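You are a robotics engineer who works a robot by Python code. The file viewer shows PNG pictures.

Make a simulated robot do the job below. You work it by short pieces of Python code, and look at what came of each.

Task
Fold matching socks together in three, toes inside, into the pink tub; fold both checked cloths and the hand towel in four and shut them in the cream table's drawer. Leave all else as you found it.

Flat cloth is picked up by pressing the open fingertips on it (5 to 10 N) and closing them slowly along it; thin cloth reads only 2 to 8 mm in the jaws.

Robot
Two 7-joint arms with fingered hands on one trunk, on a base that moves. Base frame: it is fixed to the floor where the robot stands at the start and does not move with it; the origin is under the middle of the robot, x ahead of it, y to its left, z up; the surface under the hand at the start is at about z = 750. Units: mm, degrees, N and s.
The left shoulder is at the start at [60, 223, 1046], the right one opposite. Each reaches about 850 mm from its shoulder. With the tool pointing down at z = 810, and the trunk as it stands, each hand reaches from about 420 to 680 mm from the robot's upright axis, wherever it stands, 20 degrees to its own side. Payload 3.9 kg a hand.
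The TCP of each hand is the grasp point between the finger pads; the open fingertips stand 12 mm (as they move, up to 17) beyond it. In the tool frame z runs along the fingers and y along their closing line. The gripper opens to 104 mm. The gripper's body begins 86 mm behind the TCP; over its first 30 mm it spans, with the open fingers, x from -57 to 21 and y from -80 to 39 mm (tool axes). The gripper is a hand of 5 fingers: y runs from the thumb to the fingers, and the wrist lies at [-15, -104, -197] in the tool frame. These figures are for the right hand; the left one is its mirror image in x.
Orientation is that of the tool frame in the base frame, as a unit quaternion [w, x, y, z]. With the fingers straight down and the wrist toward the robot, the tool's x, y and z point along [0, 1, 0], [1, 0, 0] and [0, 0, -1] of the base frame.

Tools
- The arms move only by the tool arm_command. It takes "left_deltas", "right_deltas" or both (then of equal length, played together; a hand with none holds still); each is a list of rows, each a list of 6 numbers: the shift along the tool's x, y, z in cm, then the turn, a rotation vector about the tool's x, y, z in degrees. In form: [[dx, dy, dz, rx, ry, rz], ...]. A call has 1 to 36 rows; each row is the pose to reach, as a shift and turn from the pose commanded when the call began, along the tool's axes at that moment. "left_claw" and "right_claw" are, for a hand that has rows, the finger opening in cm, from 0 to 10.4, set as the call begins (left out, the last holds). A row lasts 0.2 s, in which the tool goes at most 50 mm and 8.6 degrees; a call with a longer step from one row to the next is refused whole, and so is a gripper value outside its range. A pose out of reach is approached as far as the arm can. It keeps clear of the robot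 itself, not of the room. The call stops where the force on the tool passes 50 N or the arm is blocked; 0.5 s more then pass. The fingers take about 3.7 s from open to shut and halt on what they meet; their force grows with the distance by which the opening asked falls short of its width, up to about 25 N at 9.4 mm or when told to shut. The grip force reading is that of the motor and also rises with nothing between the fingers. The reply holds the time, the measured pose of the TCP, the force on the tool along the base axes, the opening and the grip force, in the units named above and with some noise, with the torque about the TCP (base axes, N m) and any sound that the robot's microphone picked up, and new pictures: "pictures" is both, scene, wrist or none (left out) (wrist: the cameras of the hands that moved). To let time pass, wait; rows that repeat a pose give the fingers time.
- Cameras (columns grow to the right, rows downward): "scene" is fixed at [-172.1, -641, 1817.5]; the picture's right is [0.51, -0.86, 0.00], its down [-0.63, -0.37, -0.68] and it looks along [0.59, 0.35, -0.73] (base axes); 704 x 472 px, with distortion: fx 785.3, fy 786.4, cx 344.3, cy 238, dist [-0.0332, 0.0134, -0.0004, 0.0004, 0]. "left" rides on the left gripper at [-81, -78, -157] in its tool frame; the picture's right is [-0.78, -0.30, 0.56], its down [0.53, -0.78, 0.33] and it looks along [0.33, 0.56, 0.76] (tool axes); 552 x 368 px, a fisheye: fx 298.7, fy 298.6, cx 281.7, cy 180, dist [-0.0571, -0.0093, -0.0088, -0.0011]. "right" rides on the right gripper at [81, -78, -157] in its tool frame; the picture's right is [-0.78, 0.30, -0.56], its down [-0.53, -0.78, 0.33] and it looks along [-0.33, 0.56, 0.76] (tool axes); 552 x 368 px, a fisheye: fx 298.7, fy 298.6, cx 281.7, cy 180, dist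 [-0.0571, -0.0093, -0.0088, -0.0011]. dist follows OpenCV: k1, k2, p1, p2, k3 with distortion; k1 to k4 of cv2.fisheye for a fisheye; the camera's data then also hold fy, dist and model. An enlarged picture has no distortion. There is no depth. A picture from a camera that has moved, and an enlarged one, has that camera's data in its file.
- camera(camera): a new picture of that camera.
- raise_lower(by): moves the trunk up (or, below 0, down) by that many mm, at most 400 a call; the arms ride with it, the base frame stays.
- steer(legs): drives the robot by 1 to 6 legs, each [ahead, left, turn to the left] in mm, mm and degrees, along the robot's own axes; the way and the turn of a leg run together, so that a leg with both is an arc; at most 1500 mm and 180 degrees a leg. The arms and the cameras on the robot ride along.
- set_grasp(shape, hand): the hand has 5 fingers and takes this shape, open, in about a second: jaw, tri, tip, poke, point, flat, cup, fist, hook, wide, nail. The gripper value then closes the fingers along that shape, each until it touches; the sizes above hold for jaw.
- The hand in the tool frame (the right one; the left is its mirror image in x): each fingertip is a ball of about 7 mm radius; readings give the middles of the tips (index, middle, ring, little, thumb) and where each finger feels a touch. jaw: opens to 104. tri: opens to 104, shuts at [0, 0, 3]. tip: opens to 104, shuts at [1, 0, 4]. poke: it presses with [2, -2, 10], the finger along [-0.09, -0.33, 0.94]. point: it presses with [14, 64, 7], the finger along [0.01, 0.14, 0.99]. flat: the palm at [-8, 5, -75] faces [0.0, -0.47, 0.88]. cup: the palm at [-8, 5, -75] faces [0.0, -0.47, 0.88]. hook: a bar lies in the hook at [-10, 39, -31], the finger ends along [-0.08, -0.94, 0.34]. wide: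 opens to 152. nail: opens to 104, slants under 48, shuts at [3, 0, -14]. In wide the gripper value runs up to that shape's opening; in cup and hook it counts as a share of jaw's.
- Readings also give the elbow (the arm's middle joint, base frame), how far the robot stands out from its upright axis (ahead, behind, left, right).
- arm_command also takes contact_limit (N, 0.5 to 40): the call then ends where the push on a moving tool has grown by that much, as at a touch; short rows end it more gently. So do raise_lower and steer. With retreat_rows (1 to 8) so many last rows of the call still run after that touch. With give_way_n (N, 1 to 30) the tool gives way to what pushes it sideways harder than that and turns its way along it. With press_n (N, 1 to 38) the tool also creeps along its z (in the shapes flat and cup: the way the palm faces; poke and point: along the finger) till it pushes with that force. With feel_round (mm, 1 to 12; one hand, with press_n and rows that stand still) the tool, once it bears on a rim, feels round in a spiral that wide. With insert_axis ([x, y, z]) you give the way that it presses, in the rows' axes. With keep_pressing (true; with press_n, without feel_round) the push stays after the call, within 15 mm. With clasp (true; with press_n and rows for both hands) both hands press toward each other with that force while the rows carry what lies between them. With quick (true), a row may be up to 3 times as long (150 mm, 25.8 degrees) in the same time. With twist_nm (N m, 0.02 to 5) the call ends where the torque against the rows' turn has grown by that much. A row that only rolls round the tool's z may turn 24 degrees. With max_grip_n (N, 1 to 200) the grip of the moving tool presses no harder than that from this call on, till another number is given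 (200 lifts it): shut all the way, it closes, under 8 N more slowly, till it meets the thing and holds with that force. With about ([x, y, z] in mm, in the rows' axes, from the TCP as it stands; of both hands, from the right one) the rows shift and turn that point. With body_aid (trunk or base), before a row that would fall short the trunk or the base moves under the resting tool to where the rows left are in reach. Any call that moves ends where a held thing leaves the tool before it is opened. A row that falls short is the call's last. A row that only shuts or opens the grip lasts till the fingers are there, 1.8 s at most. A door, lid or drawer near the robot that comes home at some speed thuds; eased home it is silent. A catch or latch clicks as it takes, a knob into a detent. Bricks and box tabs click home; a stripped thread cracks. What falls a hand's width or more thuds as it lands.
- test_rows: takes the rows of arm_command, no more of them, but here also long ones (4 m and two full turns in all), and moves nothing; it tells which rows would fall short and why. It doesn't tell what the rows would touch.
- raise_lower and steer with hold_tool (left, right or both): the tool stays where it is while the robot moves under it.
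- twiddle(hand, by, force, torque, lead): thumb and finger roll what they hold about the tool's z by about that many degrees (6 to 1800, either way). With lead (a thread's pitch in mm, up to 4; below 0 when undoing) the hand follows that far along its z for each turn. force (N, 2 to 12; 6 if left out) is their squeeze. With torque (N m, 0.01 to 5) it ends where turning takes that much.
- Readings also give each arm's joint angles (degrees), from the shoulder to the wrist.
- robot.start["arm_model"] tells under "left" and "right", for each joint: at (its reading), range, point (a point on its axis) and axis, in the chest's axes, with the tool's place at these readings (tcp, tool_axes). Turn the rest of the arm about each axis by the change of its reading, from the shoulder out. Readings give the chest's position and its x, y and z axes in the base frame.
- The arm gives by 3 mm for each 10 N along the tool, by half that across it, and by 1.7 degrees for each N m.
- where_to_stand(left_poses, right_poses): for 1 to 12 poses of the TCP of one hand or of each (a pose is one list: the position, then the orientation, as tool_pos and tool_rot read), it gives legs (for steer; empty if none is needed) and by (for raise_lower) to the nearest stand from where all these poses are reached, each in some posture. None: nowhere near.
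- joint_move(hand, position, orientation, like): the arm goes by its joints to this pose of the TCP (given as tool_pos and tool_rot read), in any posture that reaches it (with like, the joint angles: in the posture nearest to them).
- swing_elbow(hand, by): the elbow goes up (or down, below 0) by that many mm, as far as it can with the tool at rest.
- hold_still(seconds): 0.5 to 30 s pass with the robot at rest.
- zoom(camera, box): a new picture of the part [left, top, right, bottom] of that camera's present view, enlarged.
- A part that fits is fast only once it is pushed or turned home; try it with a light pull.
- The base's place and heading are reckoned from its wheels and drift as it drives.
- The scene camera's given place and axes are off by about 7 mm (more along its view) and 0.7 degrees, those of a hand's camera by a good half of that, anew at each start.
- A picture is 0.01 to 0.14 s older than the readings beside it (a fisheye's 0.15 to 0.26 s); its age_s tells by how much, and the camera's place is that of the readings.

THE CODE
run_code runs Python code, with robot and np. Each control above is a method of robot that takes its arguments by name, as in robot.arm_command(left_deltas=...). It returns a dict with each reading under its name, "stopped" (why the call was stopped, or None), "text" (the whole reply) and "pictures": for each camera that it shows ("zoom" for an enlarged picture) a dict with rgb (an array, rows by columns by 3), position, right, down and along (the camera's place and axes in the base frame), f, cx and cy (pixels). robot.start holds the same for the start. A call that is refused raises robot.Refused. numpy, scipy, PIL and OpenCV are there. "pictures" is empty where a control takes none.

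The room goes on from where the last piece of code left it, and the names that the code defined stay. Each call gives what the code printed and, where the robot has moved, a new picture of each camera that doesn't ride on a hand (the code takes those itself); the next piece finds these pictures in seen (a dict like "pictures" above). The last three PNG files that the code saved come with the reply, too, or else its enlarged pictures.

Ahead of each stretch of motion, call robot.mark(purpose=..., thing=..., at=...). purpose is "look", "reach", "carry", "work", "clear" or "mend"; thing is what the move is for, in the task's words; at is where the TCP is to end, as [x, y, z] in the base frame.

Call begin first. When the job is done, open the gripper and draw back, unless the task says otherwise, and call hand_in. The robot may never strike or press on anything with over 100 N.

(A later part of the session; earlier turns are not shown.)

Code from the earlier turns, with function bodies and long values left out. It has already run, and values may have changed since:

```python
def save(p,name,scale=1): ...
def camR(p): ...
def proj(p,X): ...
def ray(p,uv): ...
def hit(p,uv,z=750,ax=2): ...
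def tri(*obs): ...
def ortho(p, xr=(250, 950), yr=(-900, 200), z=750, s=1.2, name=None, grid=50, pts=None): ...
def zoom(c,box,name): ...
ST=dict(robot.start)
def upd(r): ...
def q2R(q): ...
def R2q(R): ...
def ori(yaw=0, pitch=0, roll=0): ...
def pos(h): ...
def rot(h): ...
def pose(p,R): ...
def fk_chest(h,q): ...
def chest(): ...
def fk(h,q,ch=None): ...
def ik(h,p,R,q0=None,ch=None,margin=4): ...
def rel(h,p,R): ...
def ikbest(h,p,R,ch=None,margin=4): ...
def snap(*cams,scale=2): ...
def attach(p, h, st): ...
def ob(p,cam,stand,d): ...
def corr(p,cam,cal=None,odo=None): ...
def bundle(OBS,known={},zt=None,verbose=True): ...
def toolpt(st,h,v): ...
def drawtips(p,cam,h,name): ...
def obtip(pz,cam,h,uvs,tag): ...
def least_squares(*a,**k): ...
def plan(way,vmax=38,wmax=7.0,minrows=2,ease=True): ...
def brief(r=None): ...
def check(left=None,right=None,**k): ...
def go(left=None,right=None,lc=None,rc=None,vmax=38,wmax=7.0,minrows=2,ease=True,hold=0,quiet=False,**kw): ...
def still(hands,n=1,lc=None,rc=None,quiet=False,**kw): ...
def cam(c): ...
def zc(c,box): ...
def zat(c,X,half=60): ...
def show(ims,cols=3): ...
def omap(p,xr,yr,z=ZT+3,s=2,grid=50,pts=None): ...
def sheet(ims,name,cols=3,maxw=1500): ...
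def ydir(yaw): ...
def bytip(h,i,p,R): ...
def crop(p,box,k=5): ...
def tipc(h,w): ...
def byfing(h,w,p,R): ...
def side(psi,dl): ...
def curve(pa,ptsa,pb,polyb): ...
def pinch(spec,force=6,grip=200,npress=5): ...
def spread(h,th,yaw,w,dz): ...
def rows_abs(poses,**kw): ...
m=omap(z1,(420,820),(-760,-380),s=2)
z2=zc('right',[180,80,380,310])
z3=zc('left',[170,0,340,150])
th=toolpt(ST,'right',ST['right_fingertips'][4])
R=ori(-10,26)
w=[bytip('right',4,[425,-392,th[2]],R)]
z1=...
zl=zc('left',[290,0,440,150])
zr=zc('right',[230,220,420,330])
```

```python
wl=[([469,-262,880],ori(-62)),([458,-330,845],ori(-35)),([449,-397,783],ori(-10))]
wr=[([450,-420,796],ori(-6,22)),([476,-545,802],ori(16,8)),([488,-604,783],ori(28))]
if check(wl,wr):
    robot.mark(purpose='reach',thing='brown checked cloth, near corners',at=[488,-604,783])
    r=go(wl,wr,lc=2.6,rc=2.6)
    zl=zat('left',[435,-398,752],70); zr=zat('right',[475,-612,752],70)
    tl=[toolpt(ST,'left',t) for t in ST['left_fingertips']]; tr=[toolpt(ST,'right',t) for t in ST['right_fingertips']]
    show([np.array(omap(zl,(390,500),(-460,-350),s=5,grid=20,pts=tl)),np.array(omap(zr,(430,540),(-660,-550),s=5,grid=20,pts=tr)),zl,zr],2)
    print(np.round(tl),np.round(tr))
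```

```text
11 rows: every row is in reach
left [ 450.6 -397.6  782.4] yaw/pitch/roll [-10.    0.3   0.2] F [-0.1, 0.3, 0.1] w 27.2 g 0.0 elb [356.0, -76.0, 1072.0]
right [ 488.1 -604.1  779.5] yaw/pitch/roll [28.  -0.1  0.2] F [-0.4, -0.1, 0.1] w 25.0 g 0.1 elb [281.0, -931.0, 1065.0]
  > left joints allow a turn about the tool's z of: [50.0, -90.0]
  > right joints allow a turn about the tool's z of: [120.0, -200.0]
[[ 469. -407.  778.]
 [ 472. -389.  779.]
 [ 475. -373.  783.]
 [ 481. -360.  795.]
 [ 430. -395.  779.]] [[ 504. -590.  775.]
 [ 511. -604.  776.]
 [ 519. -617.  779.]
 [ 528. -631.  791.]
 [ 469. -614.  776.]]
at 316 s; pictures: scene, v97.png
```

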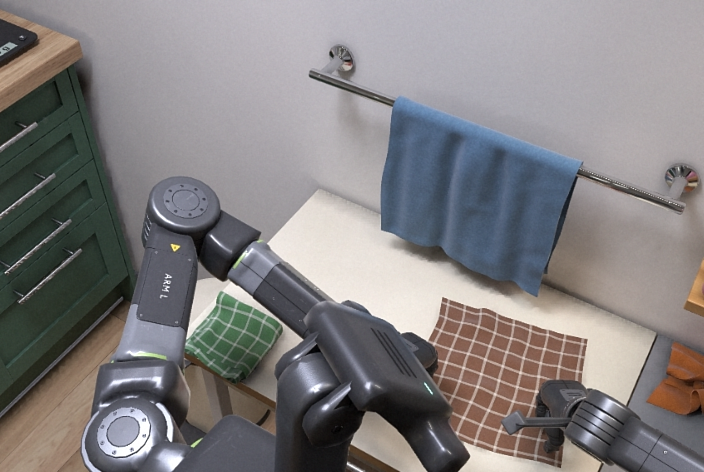

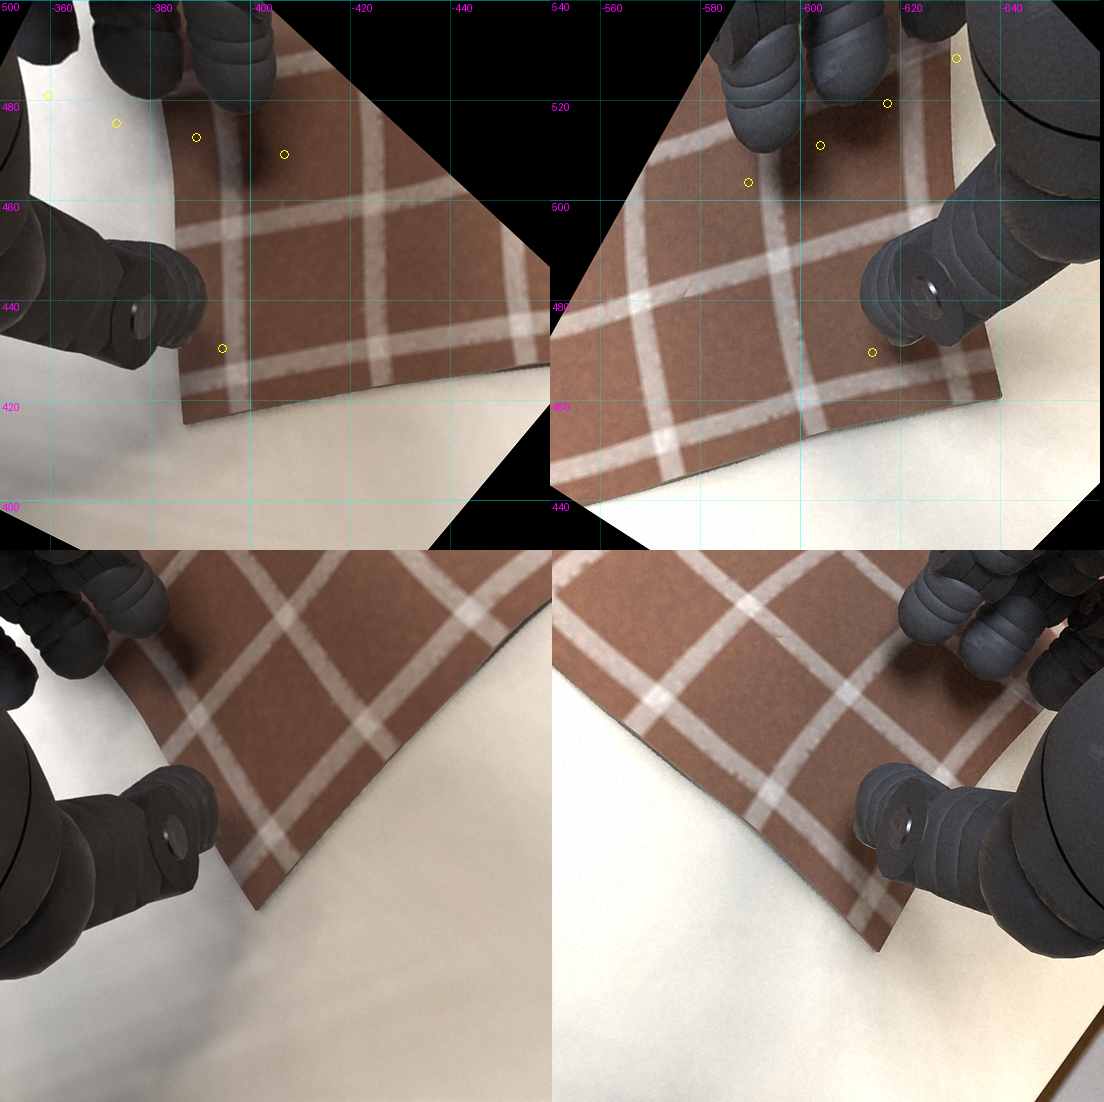

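```python
wl=[([454,-405,769],ori(-10))]; wr=[([490.5,-610.5,769],ori(28))]
robot.mark(purpose='reach',thing='brown checked cloth, near corners',at=[490,-610,764])
r=go(wl,wr,vmax=10,quiet=True)
r=pinch({'left':13,'right':13},force=6,grip=14)
show([cam('left'),cam('right')],2)
```

```text
pressed [('left', np.float64(762.3), [-1.2, 0.6, 10.0]), ('right', np.float64(762.8), [-0.6, -1.0, 7.0])]
left [ 466.9 -407.8  763. ] yaw/pitch/roll [-10.   -0.1  -0.3] F [-1.1, -0.8, 5.8] w 0.0 g 14.1 elb [363.0, -87.0, 1060.0]
right [ 502.  -603.5  763. ] yaw/pitch/roll [28.   0.   0.2] F [-0.7, -0.4, 4.6] w 0.0 g 13.8 elb [289.0, -924.0, 1055.0]
  > left_mean force: [-1.47, -0.05, 6.73]
  > right_mean force: [-1.31, -0.25, 5.83]
  > left joints allow a turn about the tool's z of: [50.0, -90.0]
  > right joints allow a turn about the tool's z of: [130.0, -20.0]
[[[-1.9, 3.5, 3.5], [11.1, 2.0, 3.6], [26.8, 0.5, -0.4], [42.8, 1.8, -12.8], [2.2, -10.2, 4.5]], [[9.0, -0.8, 3.2], [-11.7, 2.2, 3.6], [-28.3, 0.4, 0.0], [-43.6, 2.1, -11.6], [-0.2, -5.3, 2.7]]]
at 321 s; pictures: scene, v98.png
```

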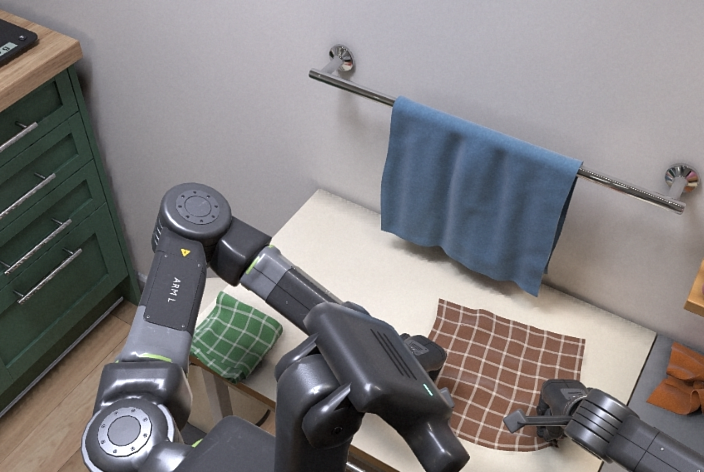

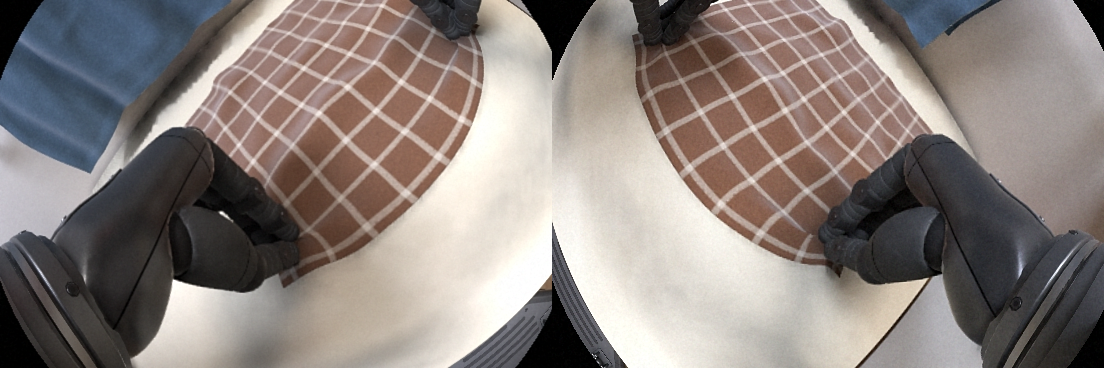

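```python
for xh in (385,395,405):
    wl=[([460,-416,820],ori(-12)),([430,-440,920],ori(-16)),([xh+2,-450,992],ori(-19))]
    wr=[([488,-612,820],ori(26)),([437,-638,920],ori(22)),([xh-2,-649,992],ori(19))]
    ok=check(wl,wr,vmax=30); print(xh,ok)
```

```text
11 rows: every row is in reach
385 True
11 rows: every row is in reach
395 True
11 rows: every row is in reach
405 True
at 321 s; pictures: scene
```

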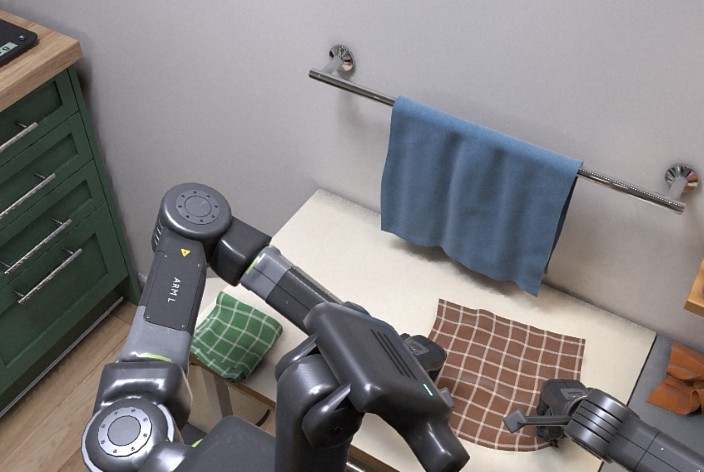

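```python
xh=385
wl=[([460,-416,820],ori(-12)),([425,-440,920],ori(-16)),([xh+2,-450,992],ori(-19))]
wr=[([488,-612,820],ori(26)),([432,-638,920],ori(22)),([xh-2,-649,992],ori(19))]
robot.mark(purpose='work',thing='brown checked cloth: first fold',at=[383,-649,992])
r=go(wl,wr,vmax=28,hold=2)
pl=cam('left'); pr=cam('right'); z1=zc('scene',[400,270,704,472])
show([pl,pr,z1],2)
```

```text
left [ 386.8 -450.1  989.8] yaw/pitch/roll [-18.8  -0.2  -0. ] F [-0.1, 0.4, -0.1] w 0.0 g 14.2 elb [329.0, -101.0, 1198.0]
right [ 382.4 -649.1  989.8] yaw/pitch/roll [19.1 -0.3 -0.1] F [-0.3, 0.4, -0.1] w 0.0 g 14.0 elb [184.0, -976.0, 1136.0]
  > left_mean force: [-0.27, 0.34, 0.11]
  > right_mean force: [-0.51, 0.05, 0.01]
  > left joints allow a turn about the tool's z of: [230.0, -140.0]
  > right joints allow a turn about the tool's z of: [150.0, -220.0]
at 324 s; pictures: scene, v99.png
```

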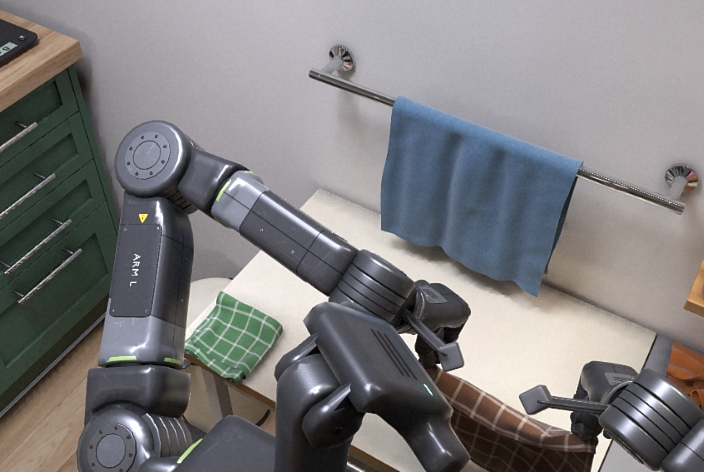

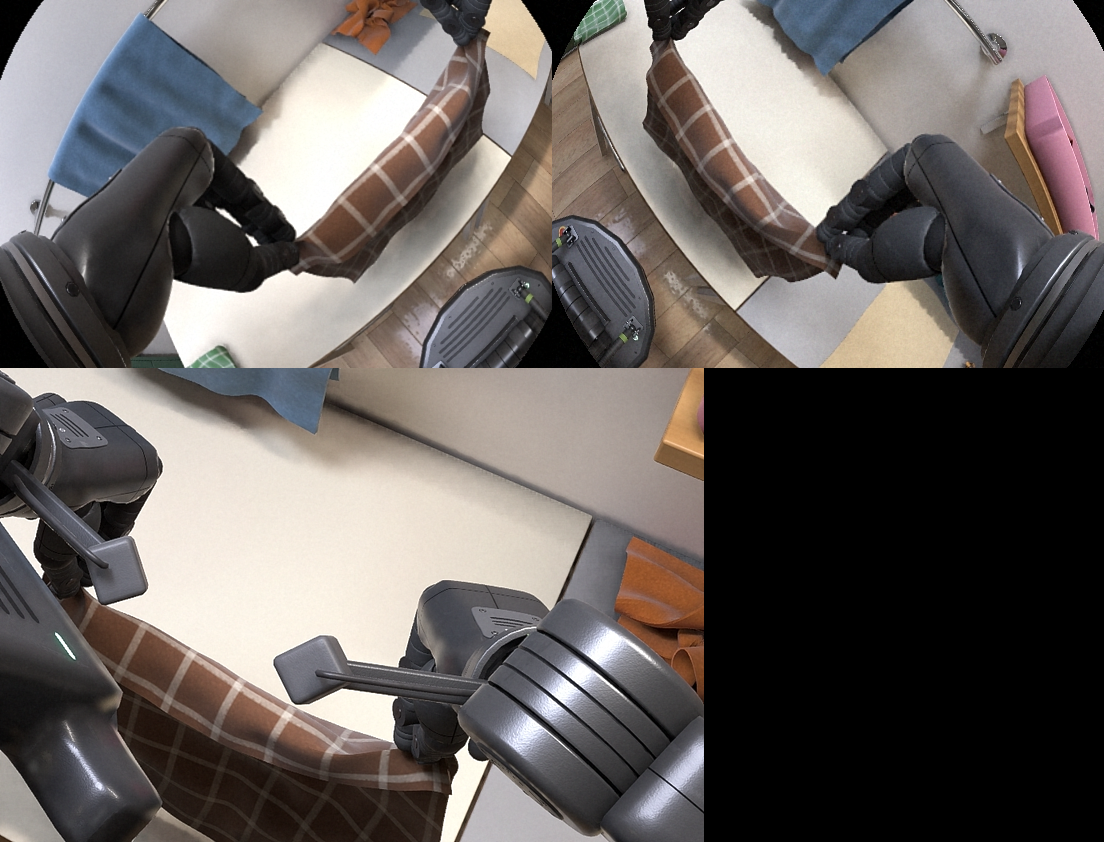

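```python
print(tri((pl,(355,283)),(pr,(91,125))), tri((pl,(482,134)),(pr,(203,277))))
zl=zc('left',[280,20,520,300]); zr=zc('right',[70,20,310,300])
show([zl,zr],2)
```

```text
(array([ 387.2, -416.4,  784.9]), [0.4, 0.4]) (array([ 377. , -666.8,  794.2]), [1.2, 1.2])
at 326 s; pictures: v100.png
```

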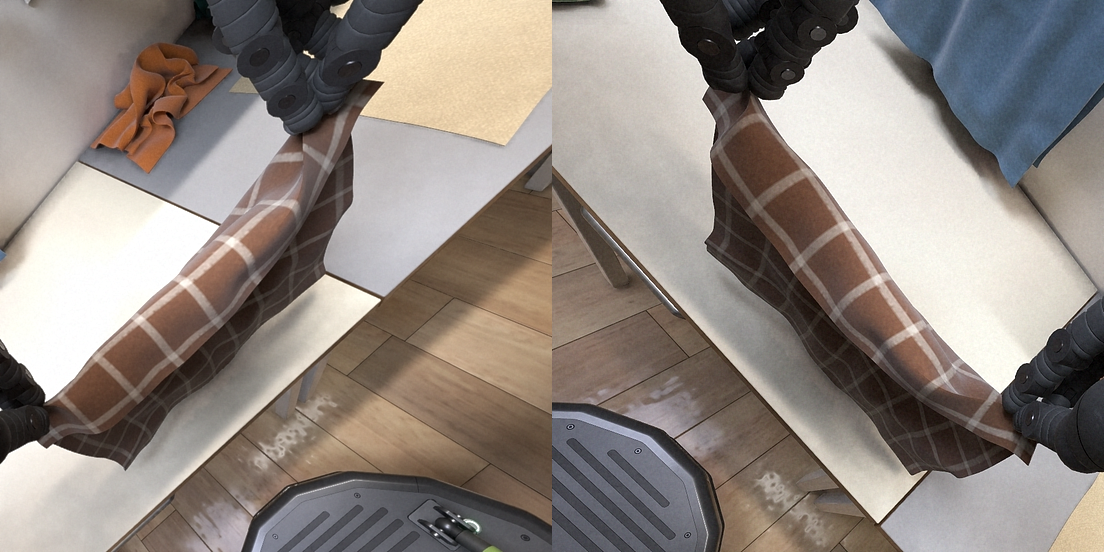

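```python
path=[(386,961),(404,939),(448,897),(495,853),(513,836)]
wl=[([x+2,-450,z+1],ori(-19)) for x,z in path]; wr=[([x-1,-650,z-2],ori(19)) for x,z in path]
if check(wl,wr,vmax=20):
    robot.mark(purpose='work',thing='brown checked cloth: first fold',at=[512,-650,834])
    r=go(wl,wr,vmax=20)
    pl=cam('left'); pr=cam('right'); z1=zc('scene',[400,270,704,472])
    show([pl,pr,np.array(omap(pl,(320,600),(-720,-380),s=1.6)),np.array(omap(pr,(320,600),(-720,-380),s=1.6))],2)
```

```text
13 rows: every row is in reach
left [ 515.6 -449.8  836.9] yaw/pitch/roll [-18.8   0.1   0.3] F [-0.3, 0.3, 0.0] w 0.0 g 13.9 elb [369.0, -110.0, 1100.0]
right [ 513.7 -650.   835.4] yaw/pitch/roll [19.1  0.2  0.1] F [-0.5, 0.1, 0.0] w 0.0 g 13.7 elb [255.0, -949.0, 1086.0]
  > left joints allow a turn about the tool's z of: [210.0, -140.0]
  > right joints allow a turn about the tool's z of: [130.0, -200.0]
at 330 s; pictures: scene, v101.png
```

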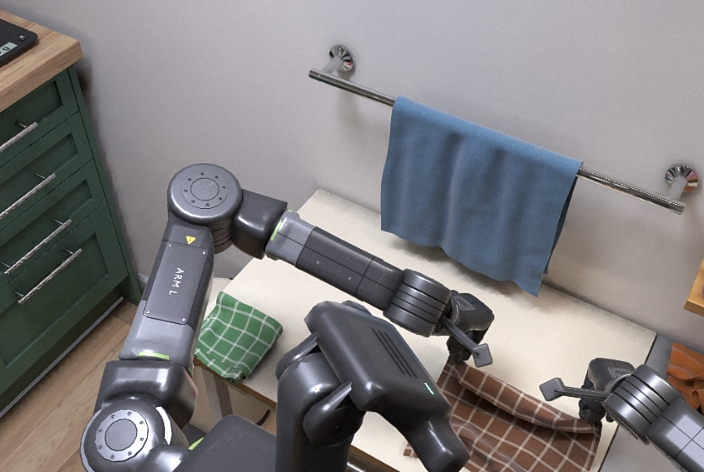

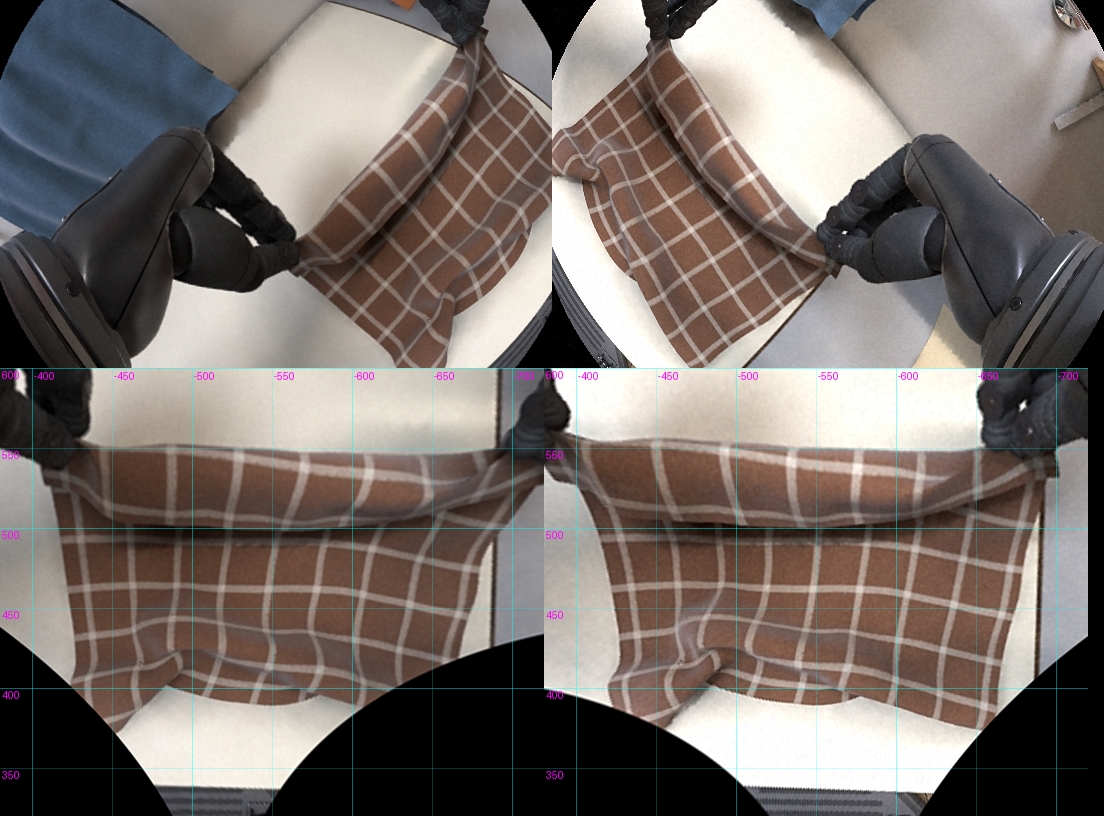

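```python
zl=zc('left',[380,160,552,368]); zr=zc('right',[0,110,190,368])
show([zl,zr,z1],2)
```

```text
at 330 s; pictures: v102.png
```

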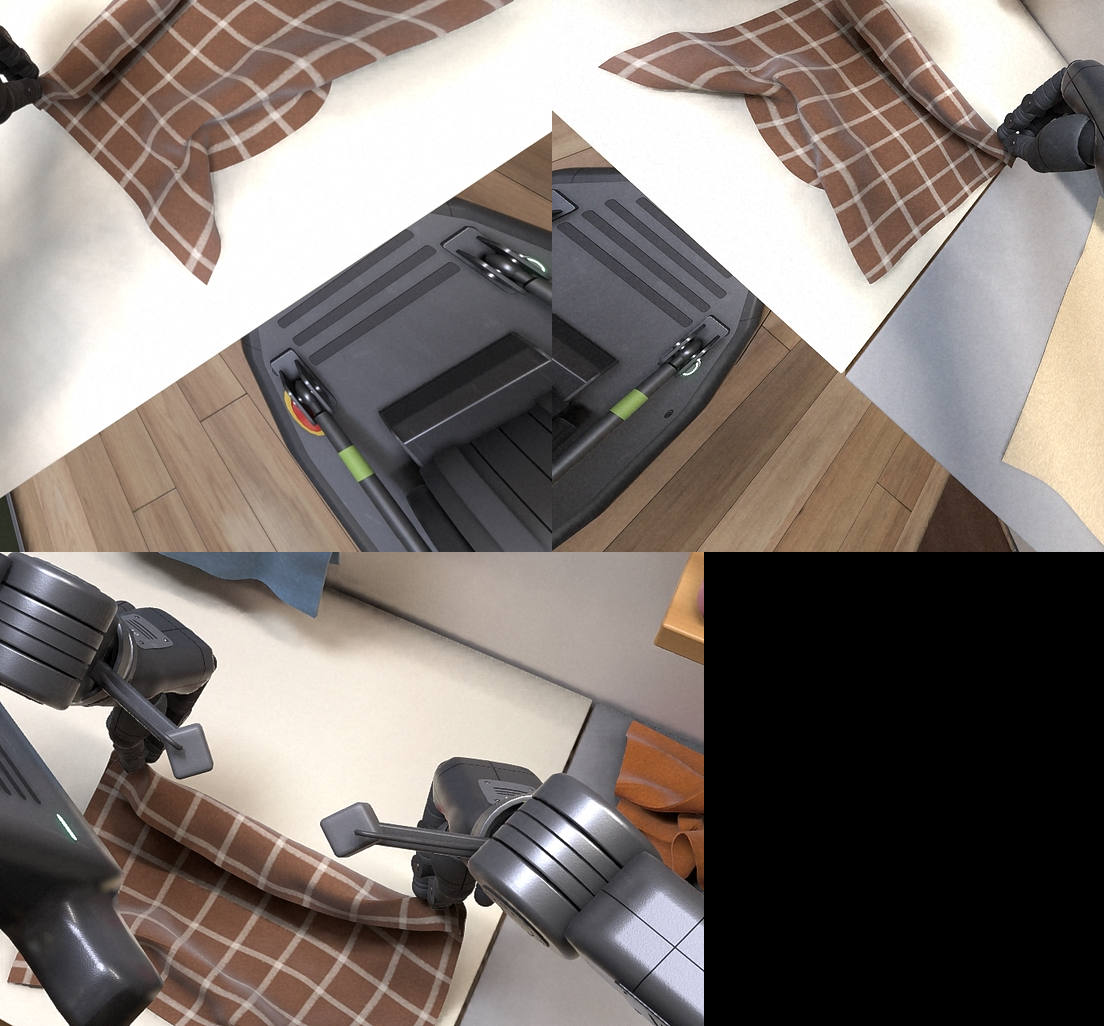

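```python
wl=[([570,-449,833],ori(-19))]; wr=[([568,-651,831],ori(19))]
if check(wl,wr,vmax=14):
    robot.mark(purpose='work',thing='brown checked cloth: first fold',at=[568,-651,831])
    r=go(wl,wr,vmax=14)
    zl=zc('left',[330,100,552,368]); zr=zc('right',[0,90,230,368])
    show([zl,zr,np.array(omap(zl,(340,620),(-720,-380),s=1.6)),np.array(omap(zr,(340,620),(-720,-380),s=1.6))],2)
```

```text
6 rows: every row is in reach
left [ 569.7 -448.8  833.1] yaw/pitch/roll [-19.    0.   -0.2] F [-0.3, 0.3, -0.1] w 0.0 g 13.7 elb [374.0, -120.0, 1094.0]
right [ 567.8 -650.2  831.4] yaw/pitch/roll [18.7 -0.1 -0.3] F [-0.5, 0.2, 0.2] w 0.0 g 14.0 elb [283.0, -926.0, 1089.0]
  > left joints allow a turn about the tool's z of: [140.0, -140.0]
  > right joints allow a turn about the tool's z of: [150.0, -180.0]
at 331 s; pictures: scene, v103.png
```

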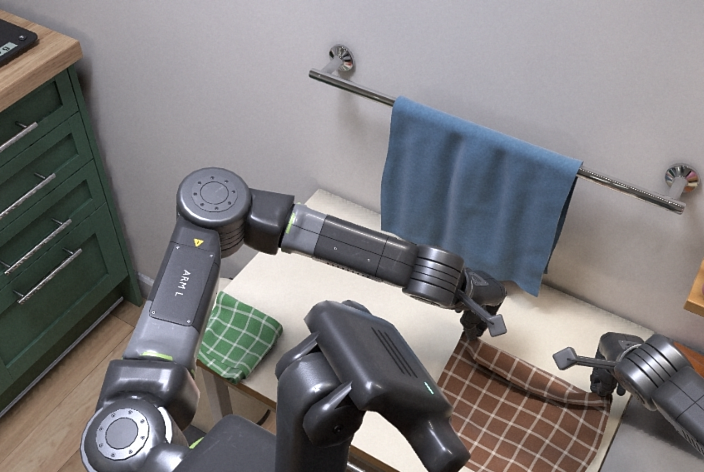

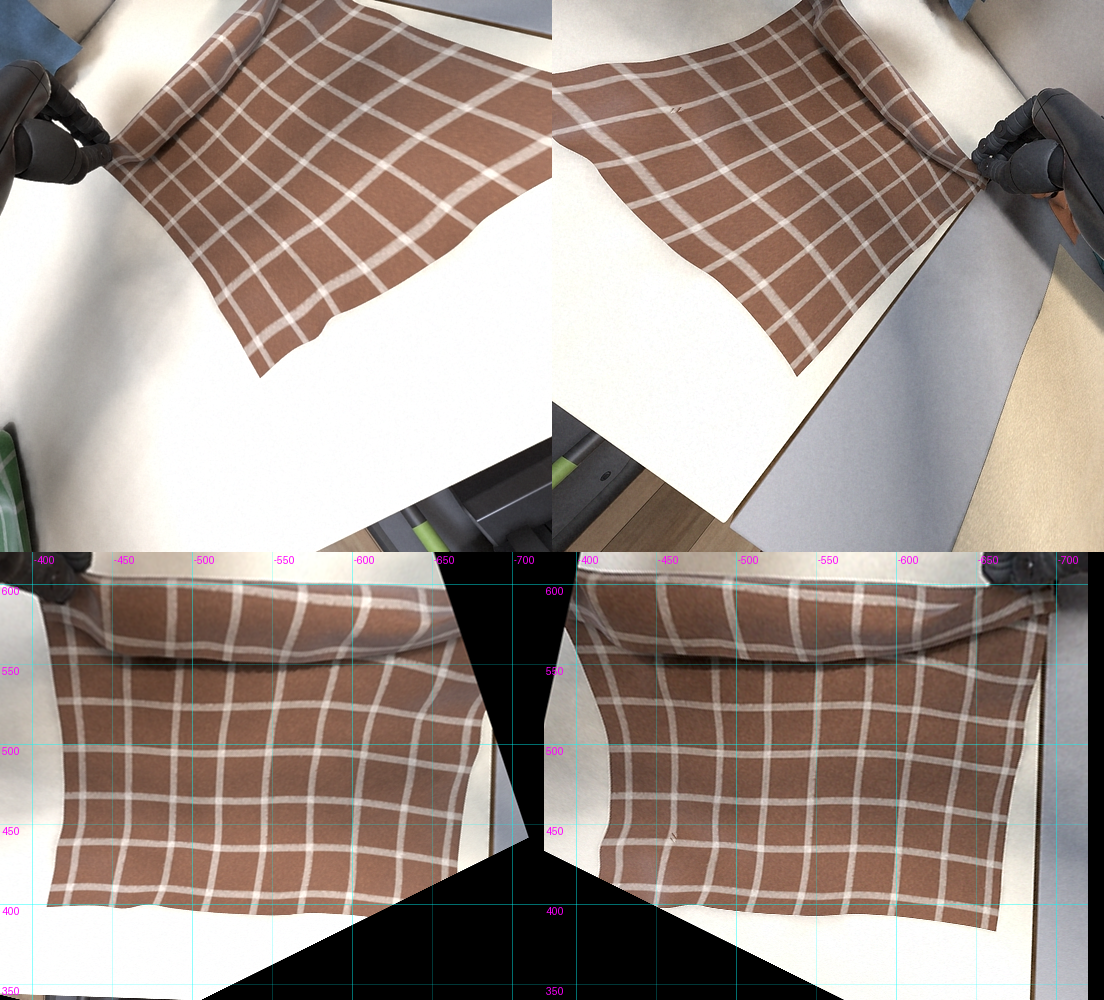

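```python
fl=np.array([445,-440.]); fr=np.array([433,-639.])
sl=pos('left')[:2]; sr=pos('right')[:2]
path=[(.22,839),(.47,841),(.75,829),(.97,809),(1.04,796),(1.0,780)]
wl=[([*(sl+(fl-sl)*t),z],ori(-19-2*min(t,1))) for t,z in path]; wr=[([*(sr+(fr-sr)*t),z],ori(19-3*min(t,1))) for t,z in path]
if check(wl,wr,vmax=16):
    robot.mark(purpose='work',thing='brown checked cloth: first fold',at=[433,-639,780])
    r=go(wl,wr,vmax=16)
    pl=cam('left'); pr=cam('right')
    zl=zc('left',[250,0,552,330]); zr=zc('right',[0,0,310,330])
    show([zl,zr,np.array(omap(pl,(340,620),(-720,-380),s=1.6)),np.array(omap(pr,(340,620),(-720,-380),s=1.6))],2)
```

```text
13 rows: every row is in reach
left [ 445.3 -439.9  780.4] yaw/pitch/roll [-21.   -0.2  -0. ] F [-0.3, 0.2, 0.0] w 0.0 g 13.8 elb [368.0, -98.0, 1067.0]
right [ 433.3 -639.1  779.6] yaw/pitch/roll [16.  -0.2  0.3] F [-0.4, -0.1, 0.2] w 0.0 g 13.9 elb [242.0, -960.0, 1056.0]
  > left joints allow a turn about the tool's z of: [40.0, -100.0]
  > right joints allow a turn about the tool's z of: [100.0, -230.0]
at 335 s; pictures: scene, v104.png
```

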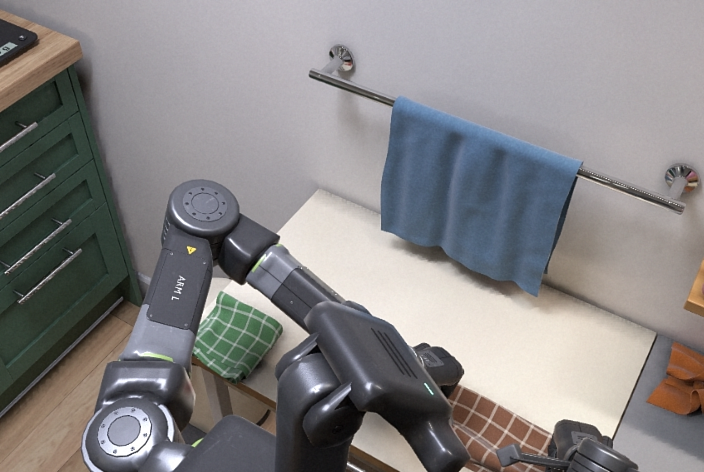

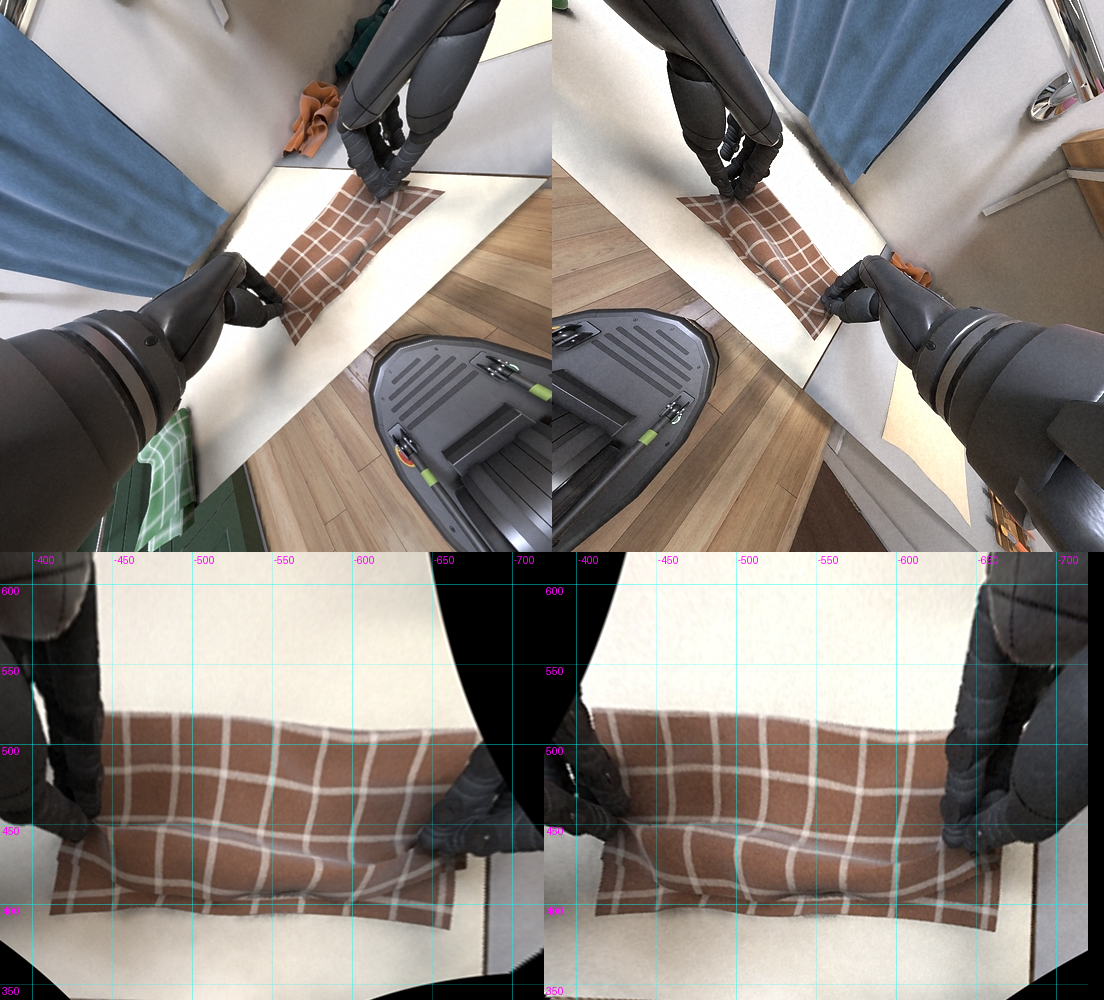

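```python
zl=zat('left',[415,-560,755],70); zr=zat('right',[415,-520,755],70)
show([zl,zr],2)
```

```text
at 335 s; pictures: v105.png
```

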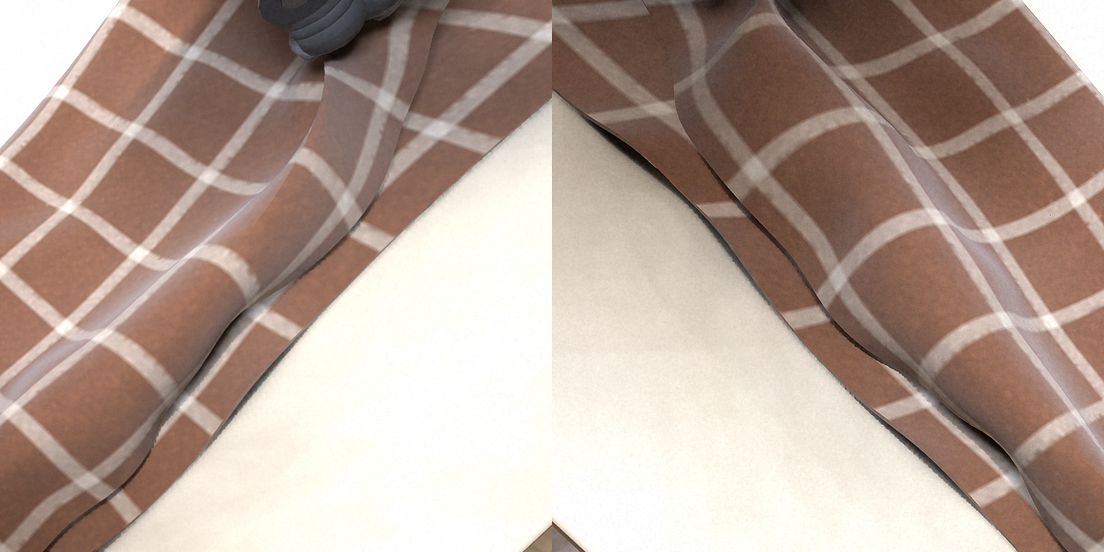

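```python
robot.mark(purpose='clear',thing='brown checked cloth',at=[421,-643,815])
L=pos('left').copy(); Rr_=pos('right').copy(); RL=rot('left'); RR=rot('right')
def rel_rows(P,R,n=6,sh=-15,up=(0,0,0,2,6,14)):
    return [(P+R.apply([0,sh*min(1,(i+1)/n),0])+[0,0,up[i]],R) for i in range(n)]
pl_=rel_rows(L,RL); pr_=rel_rows(Rr_,RR)
pl_+=[(pl_[-1][0]+[0,4,16],RL),(pl_[-1][0]+[0,10,30],RL)]; pr_+=[(pr_[-1][0]+[0,-2,16],RR),(pr_[-1][0]+[0,-5,30],RR)]
r=rows_abs({'left':pl_,'right':pr_},left_claw=3.2,right_claw=3.2)
pl=cam('left'); pr=cam('right')
show([pl,pr,np.array(omap(pl,(340,560),(-700,-380),s=2)),np.array(omap(pr,(340,560),(-700,-380),s=2))],2)
```

```text
left [ 431.6 -424.1  824.1] yaw/pitch/roll [-21.   -0.2  -0. ] F [-0.1, 0.2, 0.3] w 32.3 g 0.1 elb [355.0, -78.0, 1096.0]
right [ 418.6 -648.6  823.6] yaw/pitch/roll [16.  -0.1  0.3] F [-0.1, 0.2, 0.0] w 33.0 g 0.1 elb [219.0, -972.0, 1075.0]
  > left joints allow a turn about the tool's z of: [230.0, -100.0]
  > right joints allow a turn about the tool's z of: [100.0, -230.0]
at 337 s; pictures: scene, v106.png
```

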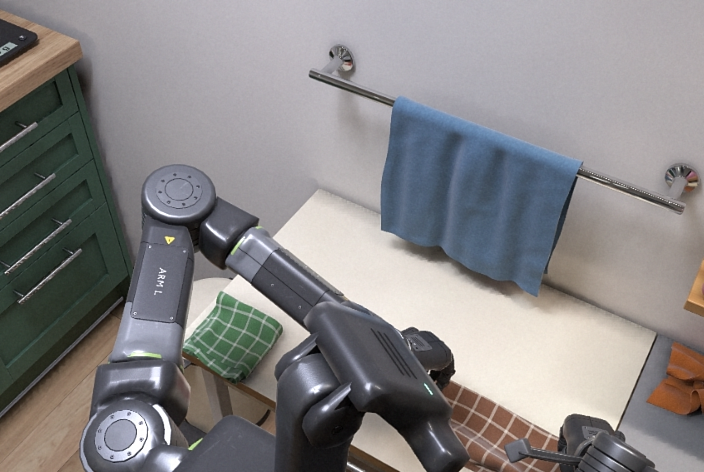

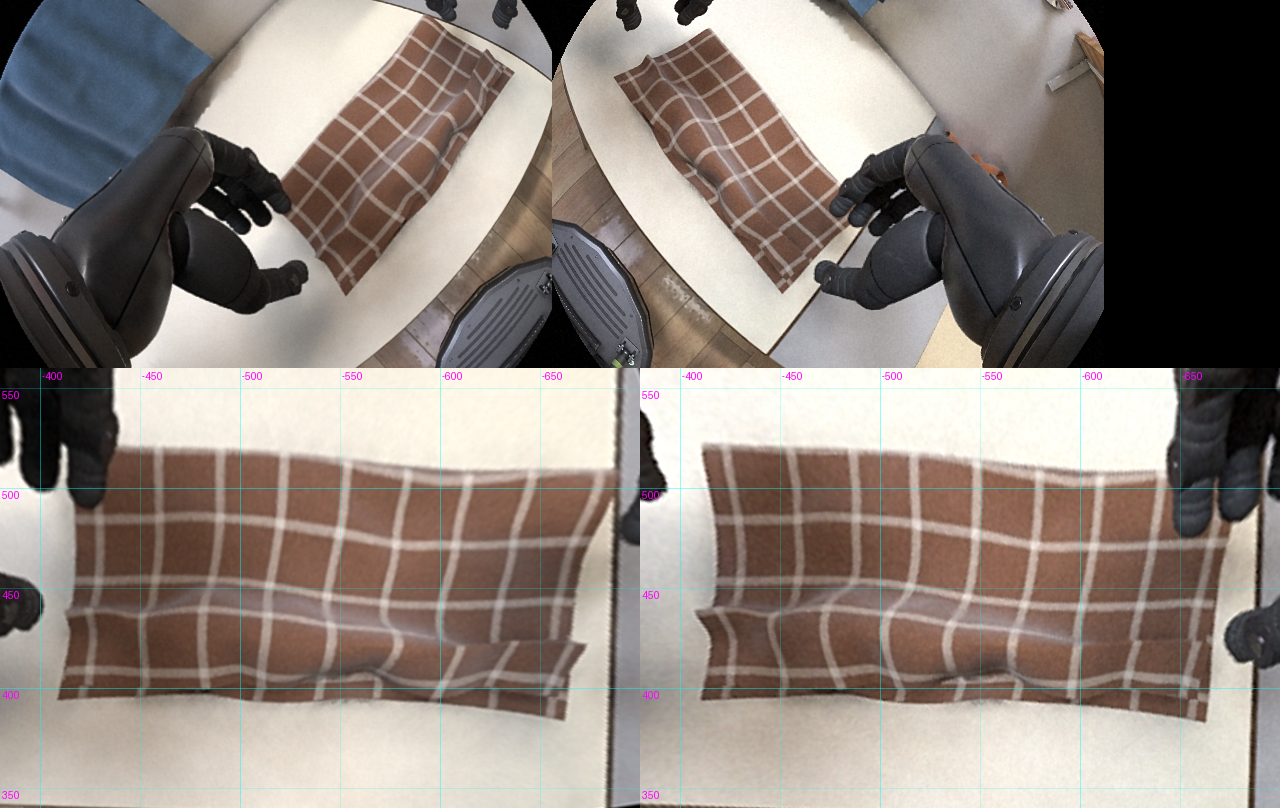

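```python
zl=zat('left',[430,-600,755],75); zr=zat('right',[430,-480,755],85); zl2=zat('left',[430,-440,755],75); zr2=zat('right',[430,-630,755],75)
show([zl,zr,zl2,zr2],2)
```

```text
at 337 s; pictures: v107.png
```

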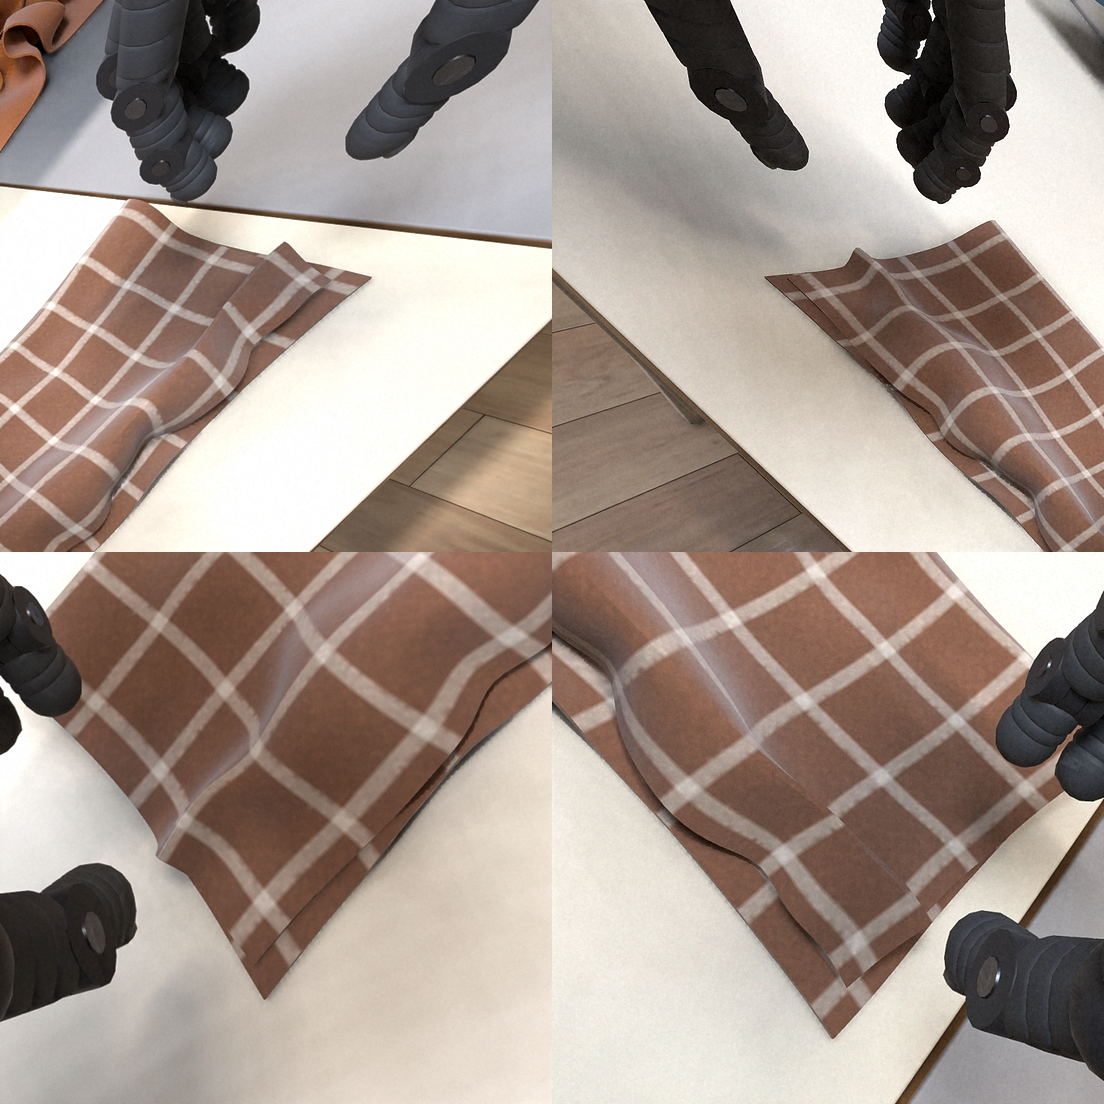

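```python
Y=-93
thb=np.array([456,-429.]); T=thb+19*ydir(Y)[:2]
wl=[([445,-435,815],ori(-60)),([T[0],T[1],786],ori(Y))]
wr=[([410,-740,860],ori(12)),([390,-840,890],ori(5))]
if check(wl,wr):
    robot.mark(purpose='reach',thing='brown checked cloth, left end',at=[float(T[0]),float(T[1]),786])
    r=go(wl,wr,lc=2.4)
    pl=cam('left'); pr=cam('right'); zl=zat('left',[456,-440,752],80)
    tl=[toolpt(ST,'left',t) for t in ST['left_fingertips']]
    show([np.array(omap(zl,(380,540),(-520,-380),s=3.5,grid=20,pts=tl)),pl,pr],3)
```

```text
13 rows: every row is in reach
left [ 454.2 -448.7  786.6] yaw/pitch/roll [-93.1  -0.    0. ] F [-0.1, 0.3, 0.2] w 22.1 g 0.0 elb [356.0, -74.0, 1056.0]
right [ 390.1 -840.7  890.6] yaw/pitch/roll [ 4.9  0.4 -0.1] F [-0.5, 0.3, 0.0] w 33.0 g 0.1 elb [26.0, -1007.0, 1023.0]
  > left joints allow a turn about the tool's z of: [160.0, -20.0]
  > right joints allow a turn about the tool's z of: [130.0, -210.0]
at 340 s; pictures: scene, v108.png
```

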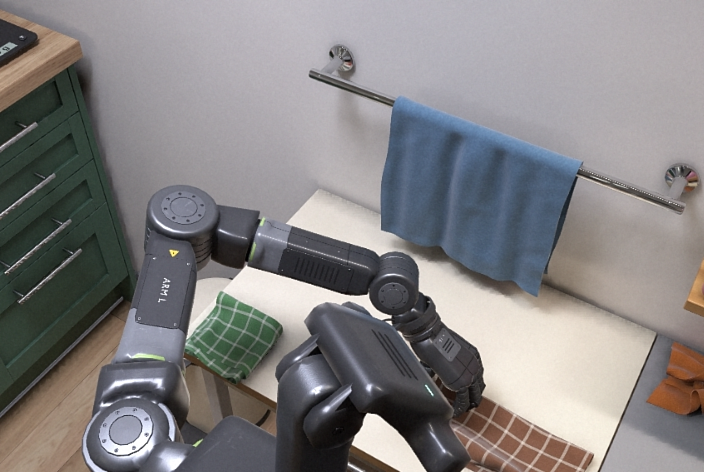

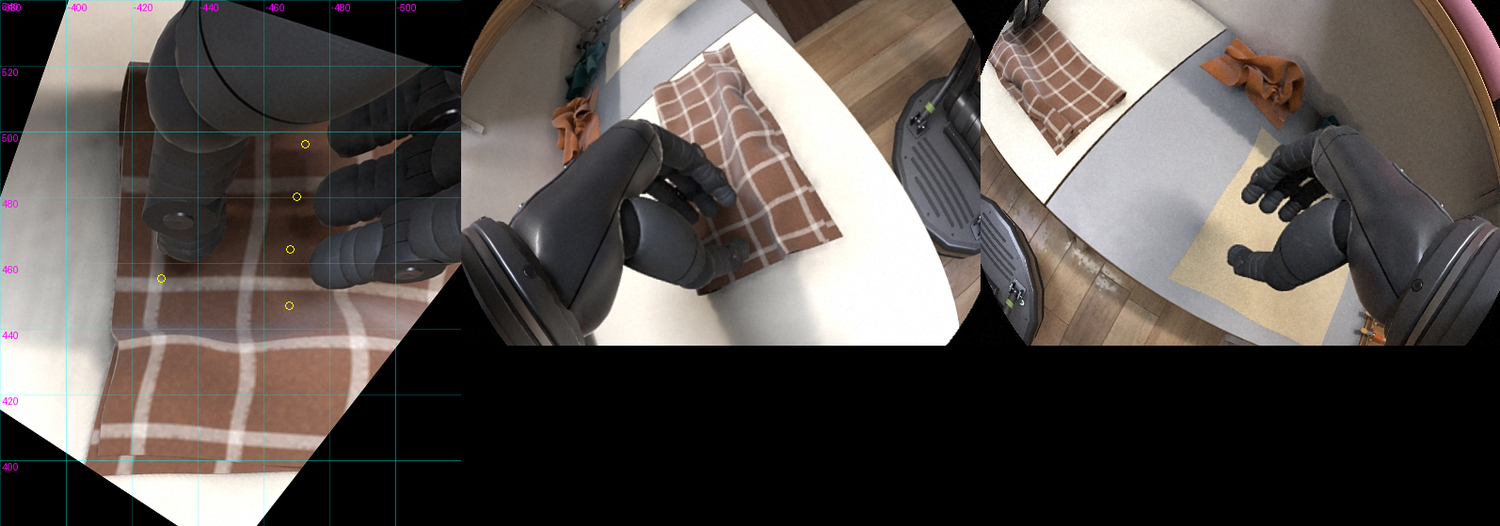

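```python
robot.mark(purpose='reach',thing='brown checked cloth, left end',at=[456,-453,764])
r=go([([456,-452.5,769],ori(Y))],None,lc=2.8,vmax=10,minrows=3,quiet=True)
r=pinch({'left':14},force=6,grip=14)
P=pos('left').copy()
robot.mark(purpose='work',thing='brown checked cloth: second fold',at=[float(P[0]),float(P[1]-12),800])
r=go([([P[0],P[1]-3,783],ori(Y,-2)),([P[0]-1,P[1]-14,803],ori(Y,-6))],None,vmax=14)
pl=cam('left'); pr=cam('right'); zl=zat('left',[450,-450,775],90); z1=zc('scene',[420,350,600,472])
show([zl,pr,z1],3)
```

```text
pressed [('left', np.float64(763.2), [-0.4, 0.7, 6.8])]
left [ 456.3 -466.5  763.1] yaw/pitch/roll [-92.9  -0.    0.2] F [0.1, 1.4, 5.1] w 0.0 g 13.9 elb [366.0, -92.0, 1046.0]
right [ 389.5 -840.2  890.6] yaw/pitch/roll [ 5.1  0.4 -0.3] F [-0.4, 0.2, 0.0] w 33.0 g 0.0 elb [26.0, -1007.0, 1023.0]
  > left_mean force: [0.03, 1.49, 5.9]
  > right_mean force: [-0.32, 0.13, 0.09]
  > left joints allow a turn about the tool's z of: [150.0, -10.0]
[[[-8.9, -0.5, 2.6], [9.7, 3.0, 3.6], [27.7, -0.3, -0.8], [43.2, 1.2, -11.5], [-0.4, -11.9, 3.4]]]
left [ 454.7 -480.2  800.9] yaw/pitch/roll [-93.1  -5.8  -0.2] F [-0.1, 0.5, 0.0] w 0.0 g 13.9 elb [376.0, -117.0, 1079.0]
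right [ 389.7 -840.3  890.5] yaw/pitch/roll [ 5.1  0.4 -0.1] F [-0.4, 0.0, 0.2] w 33.0 g 0.1 elb [26.0, -1007.0, 1023.0]
  > left joints allow a turn about the tool's z of: [150.0, -180.0]
at 346 s; pictures: scene, v109.png
```

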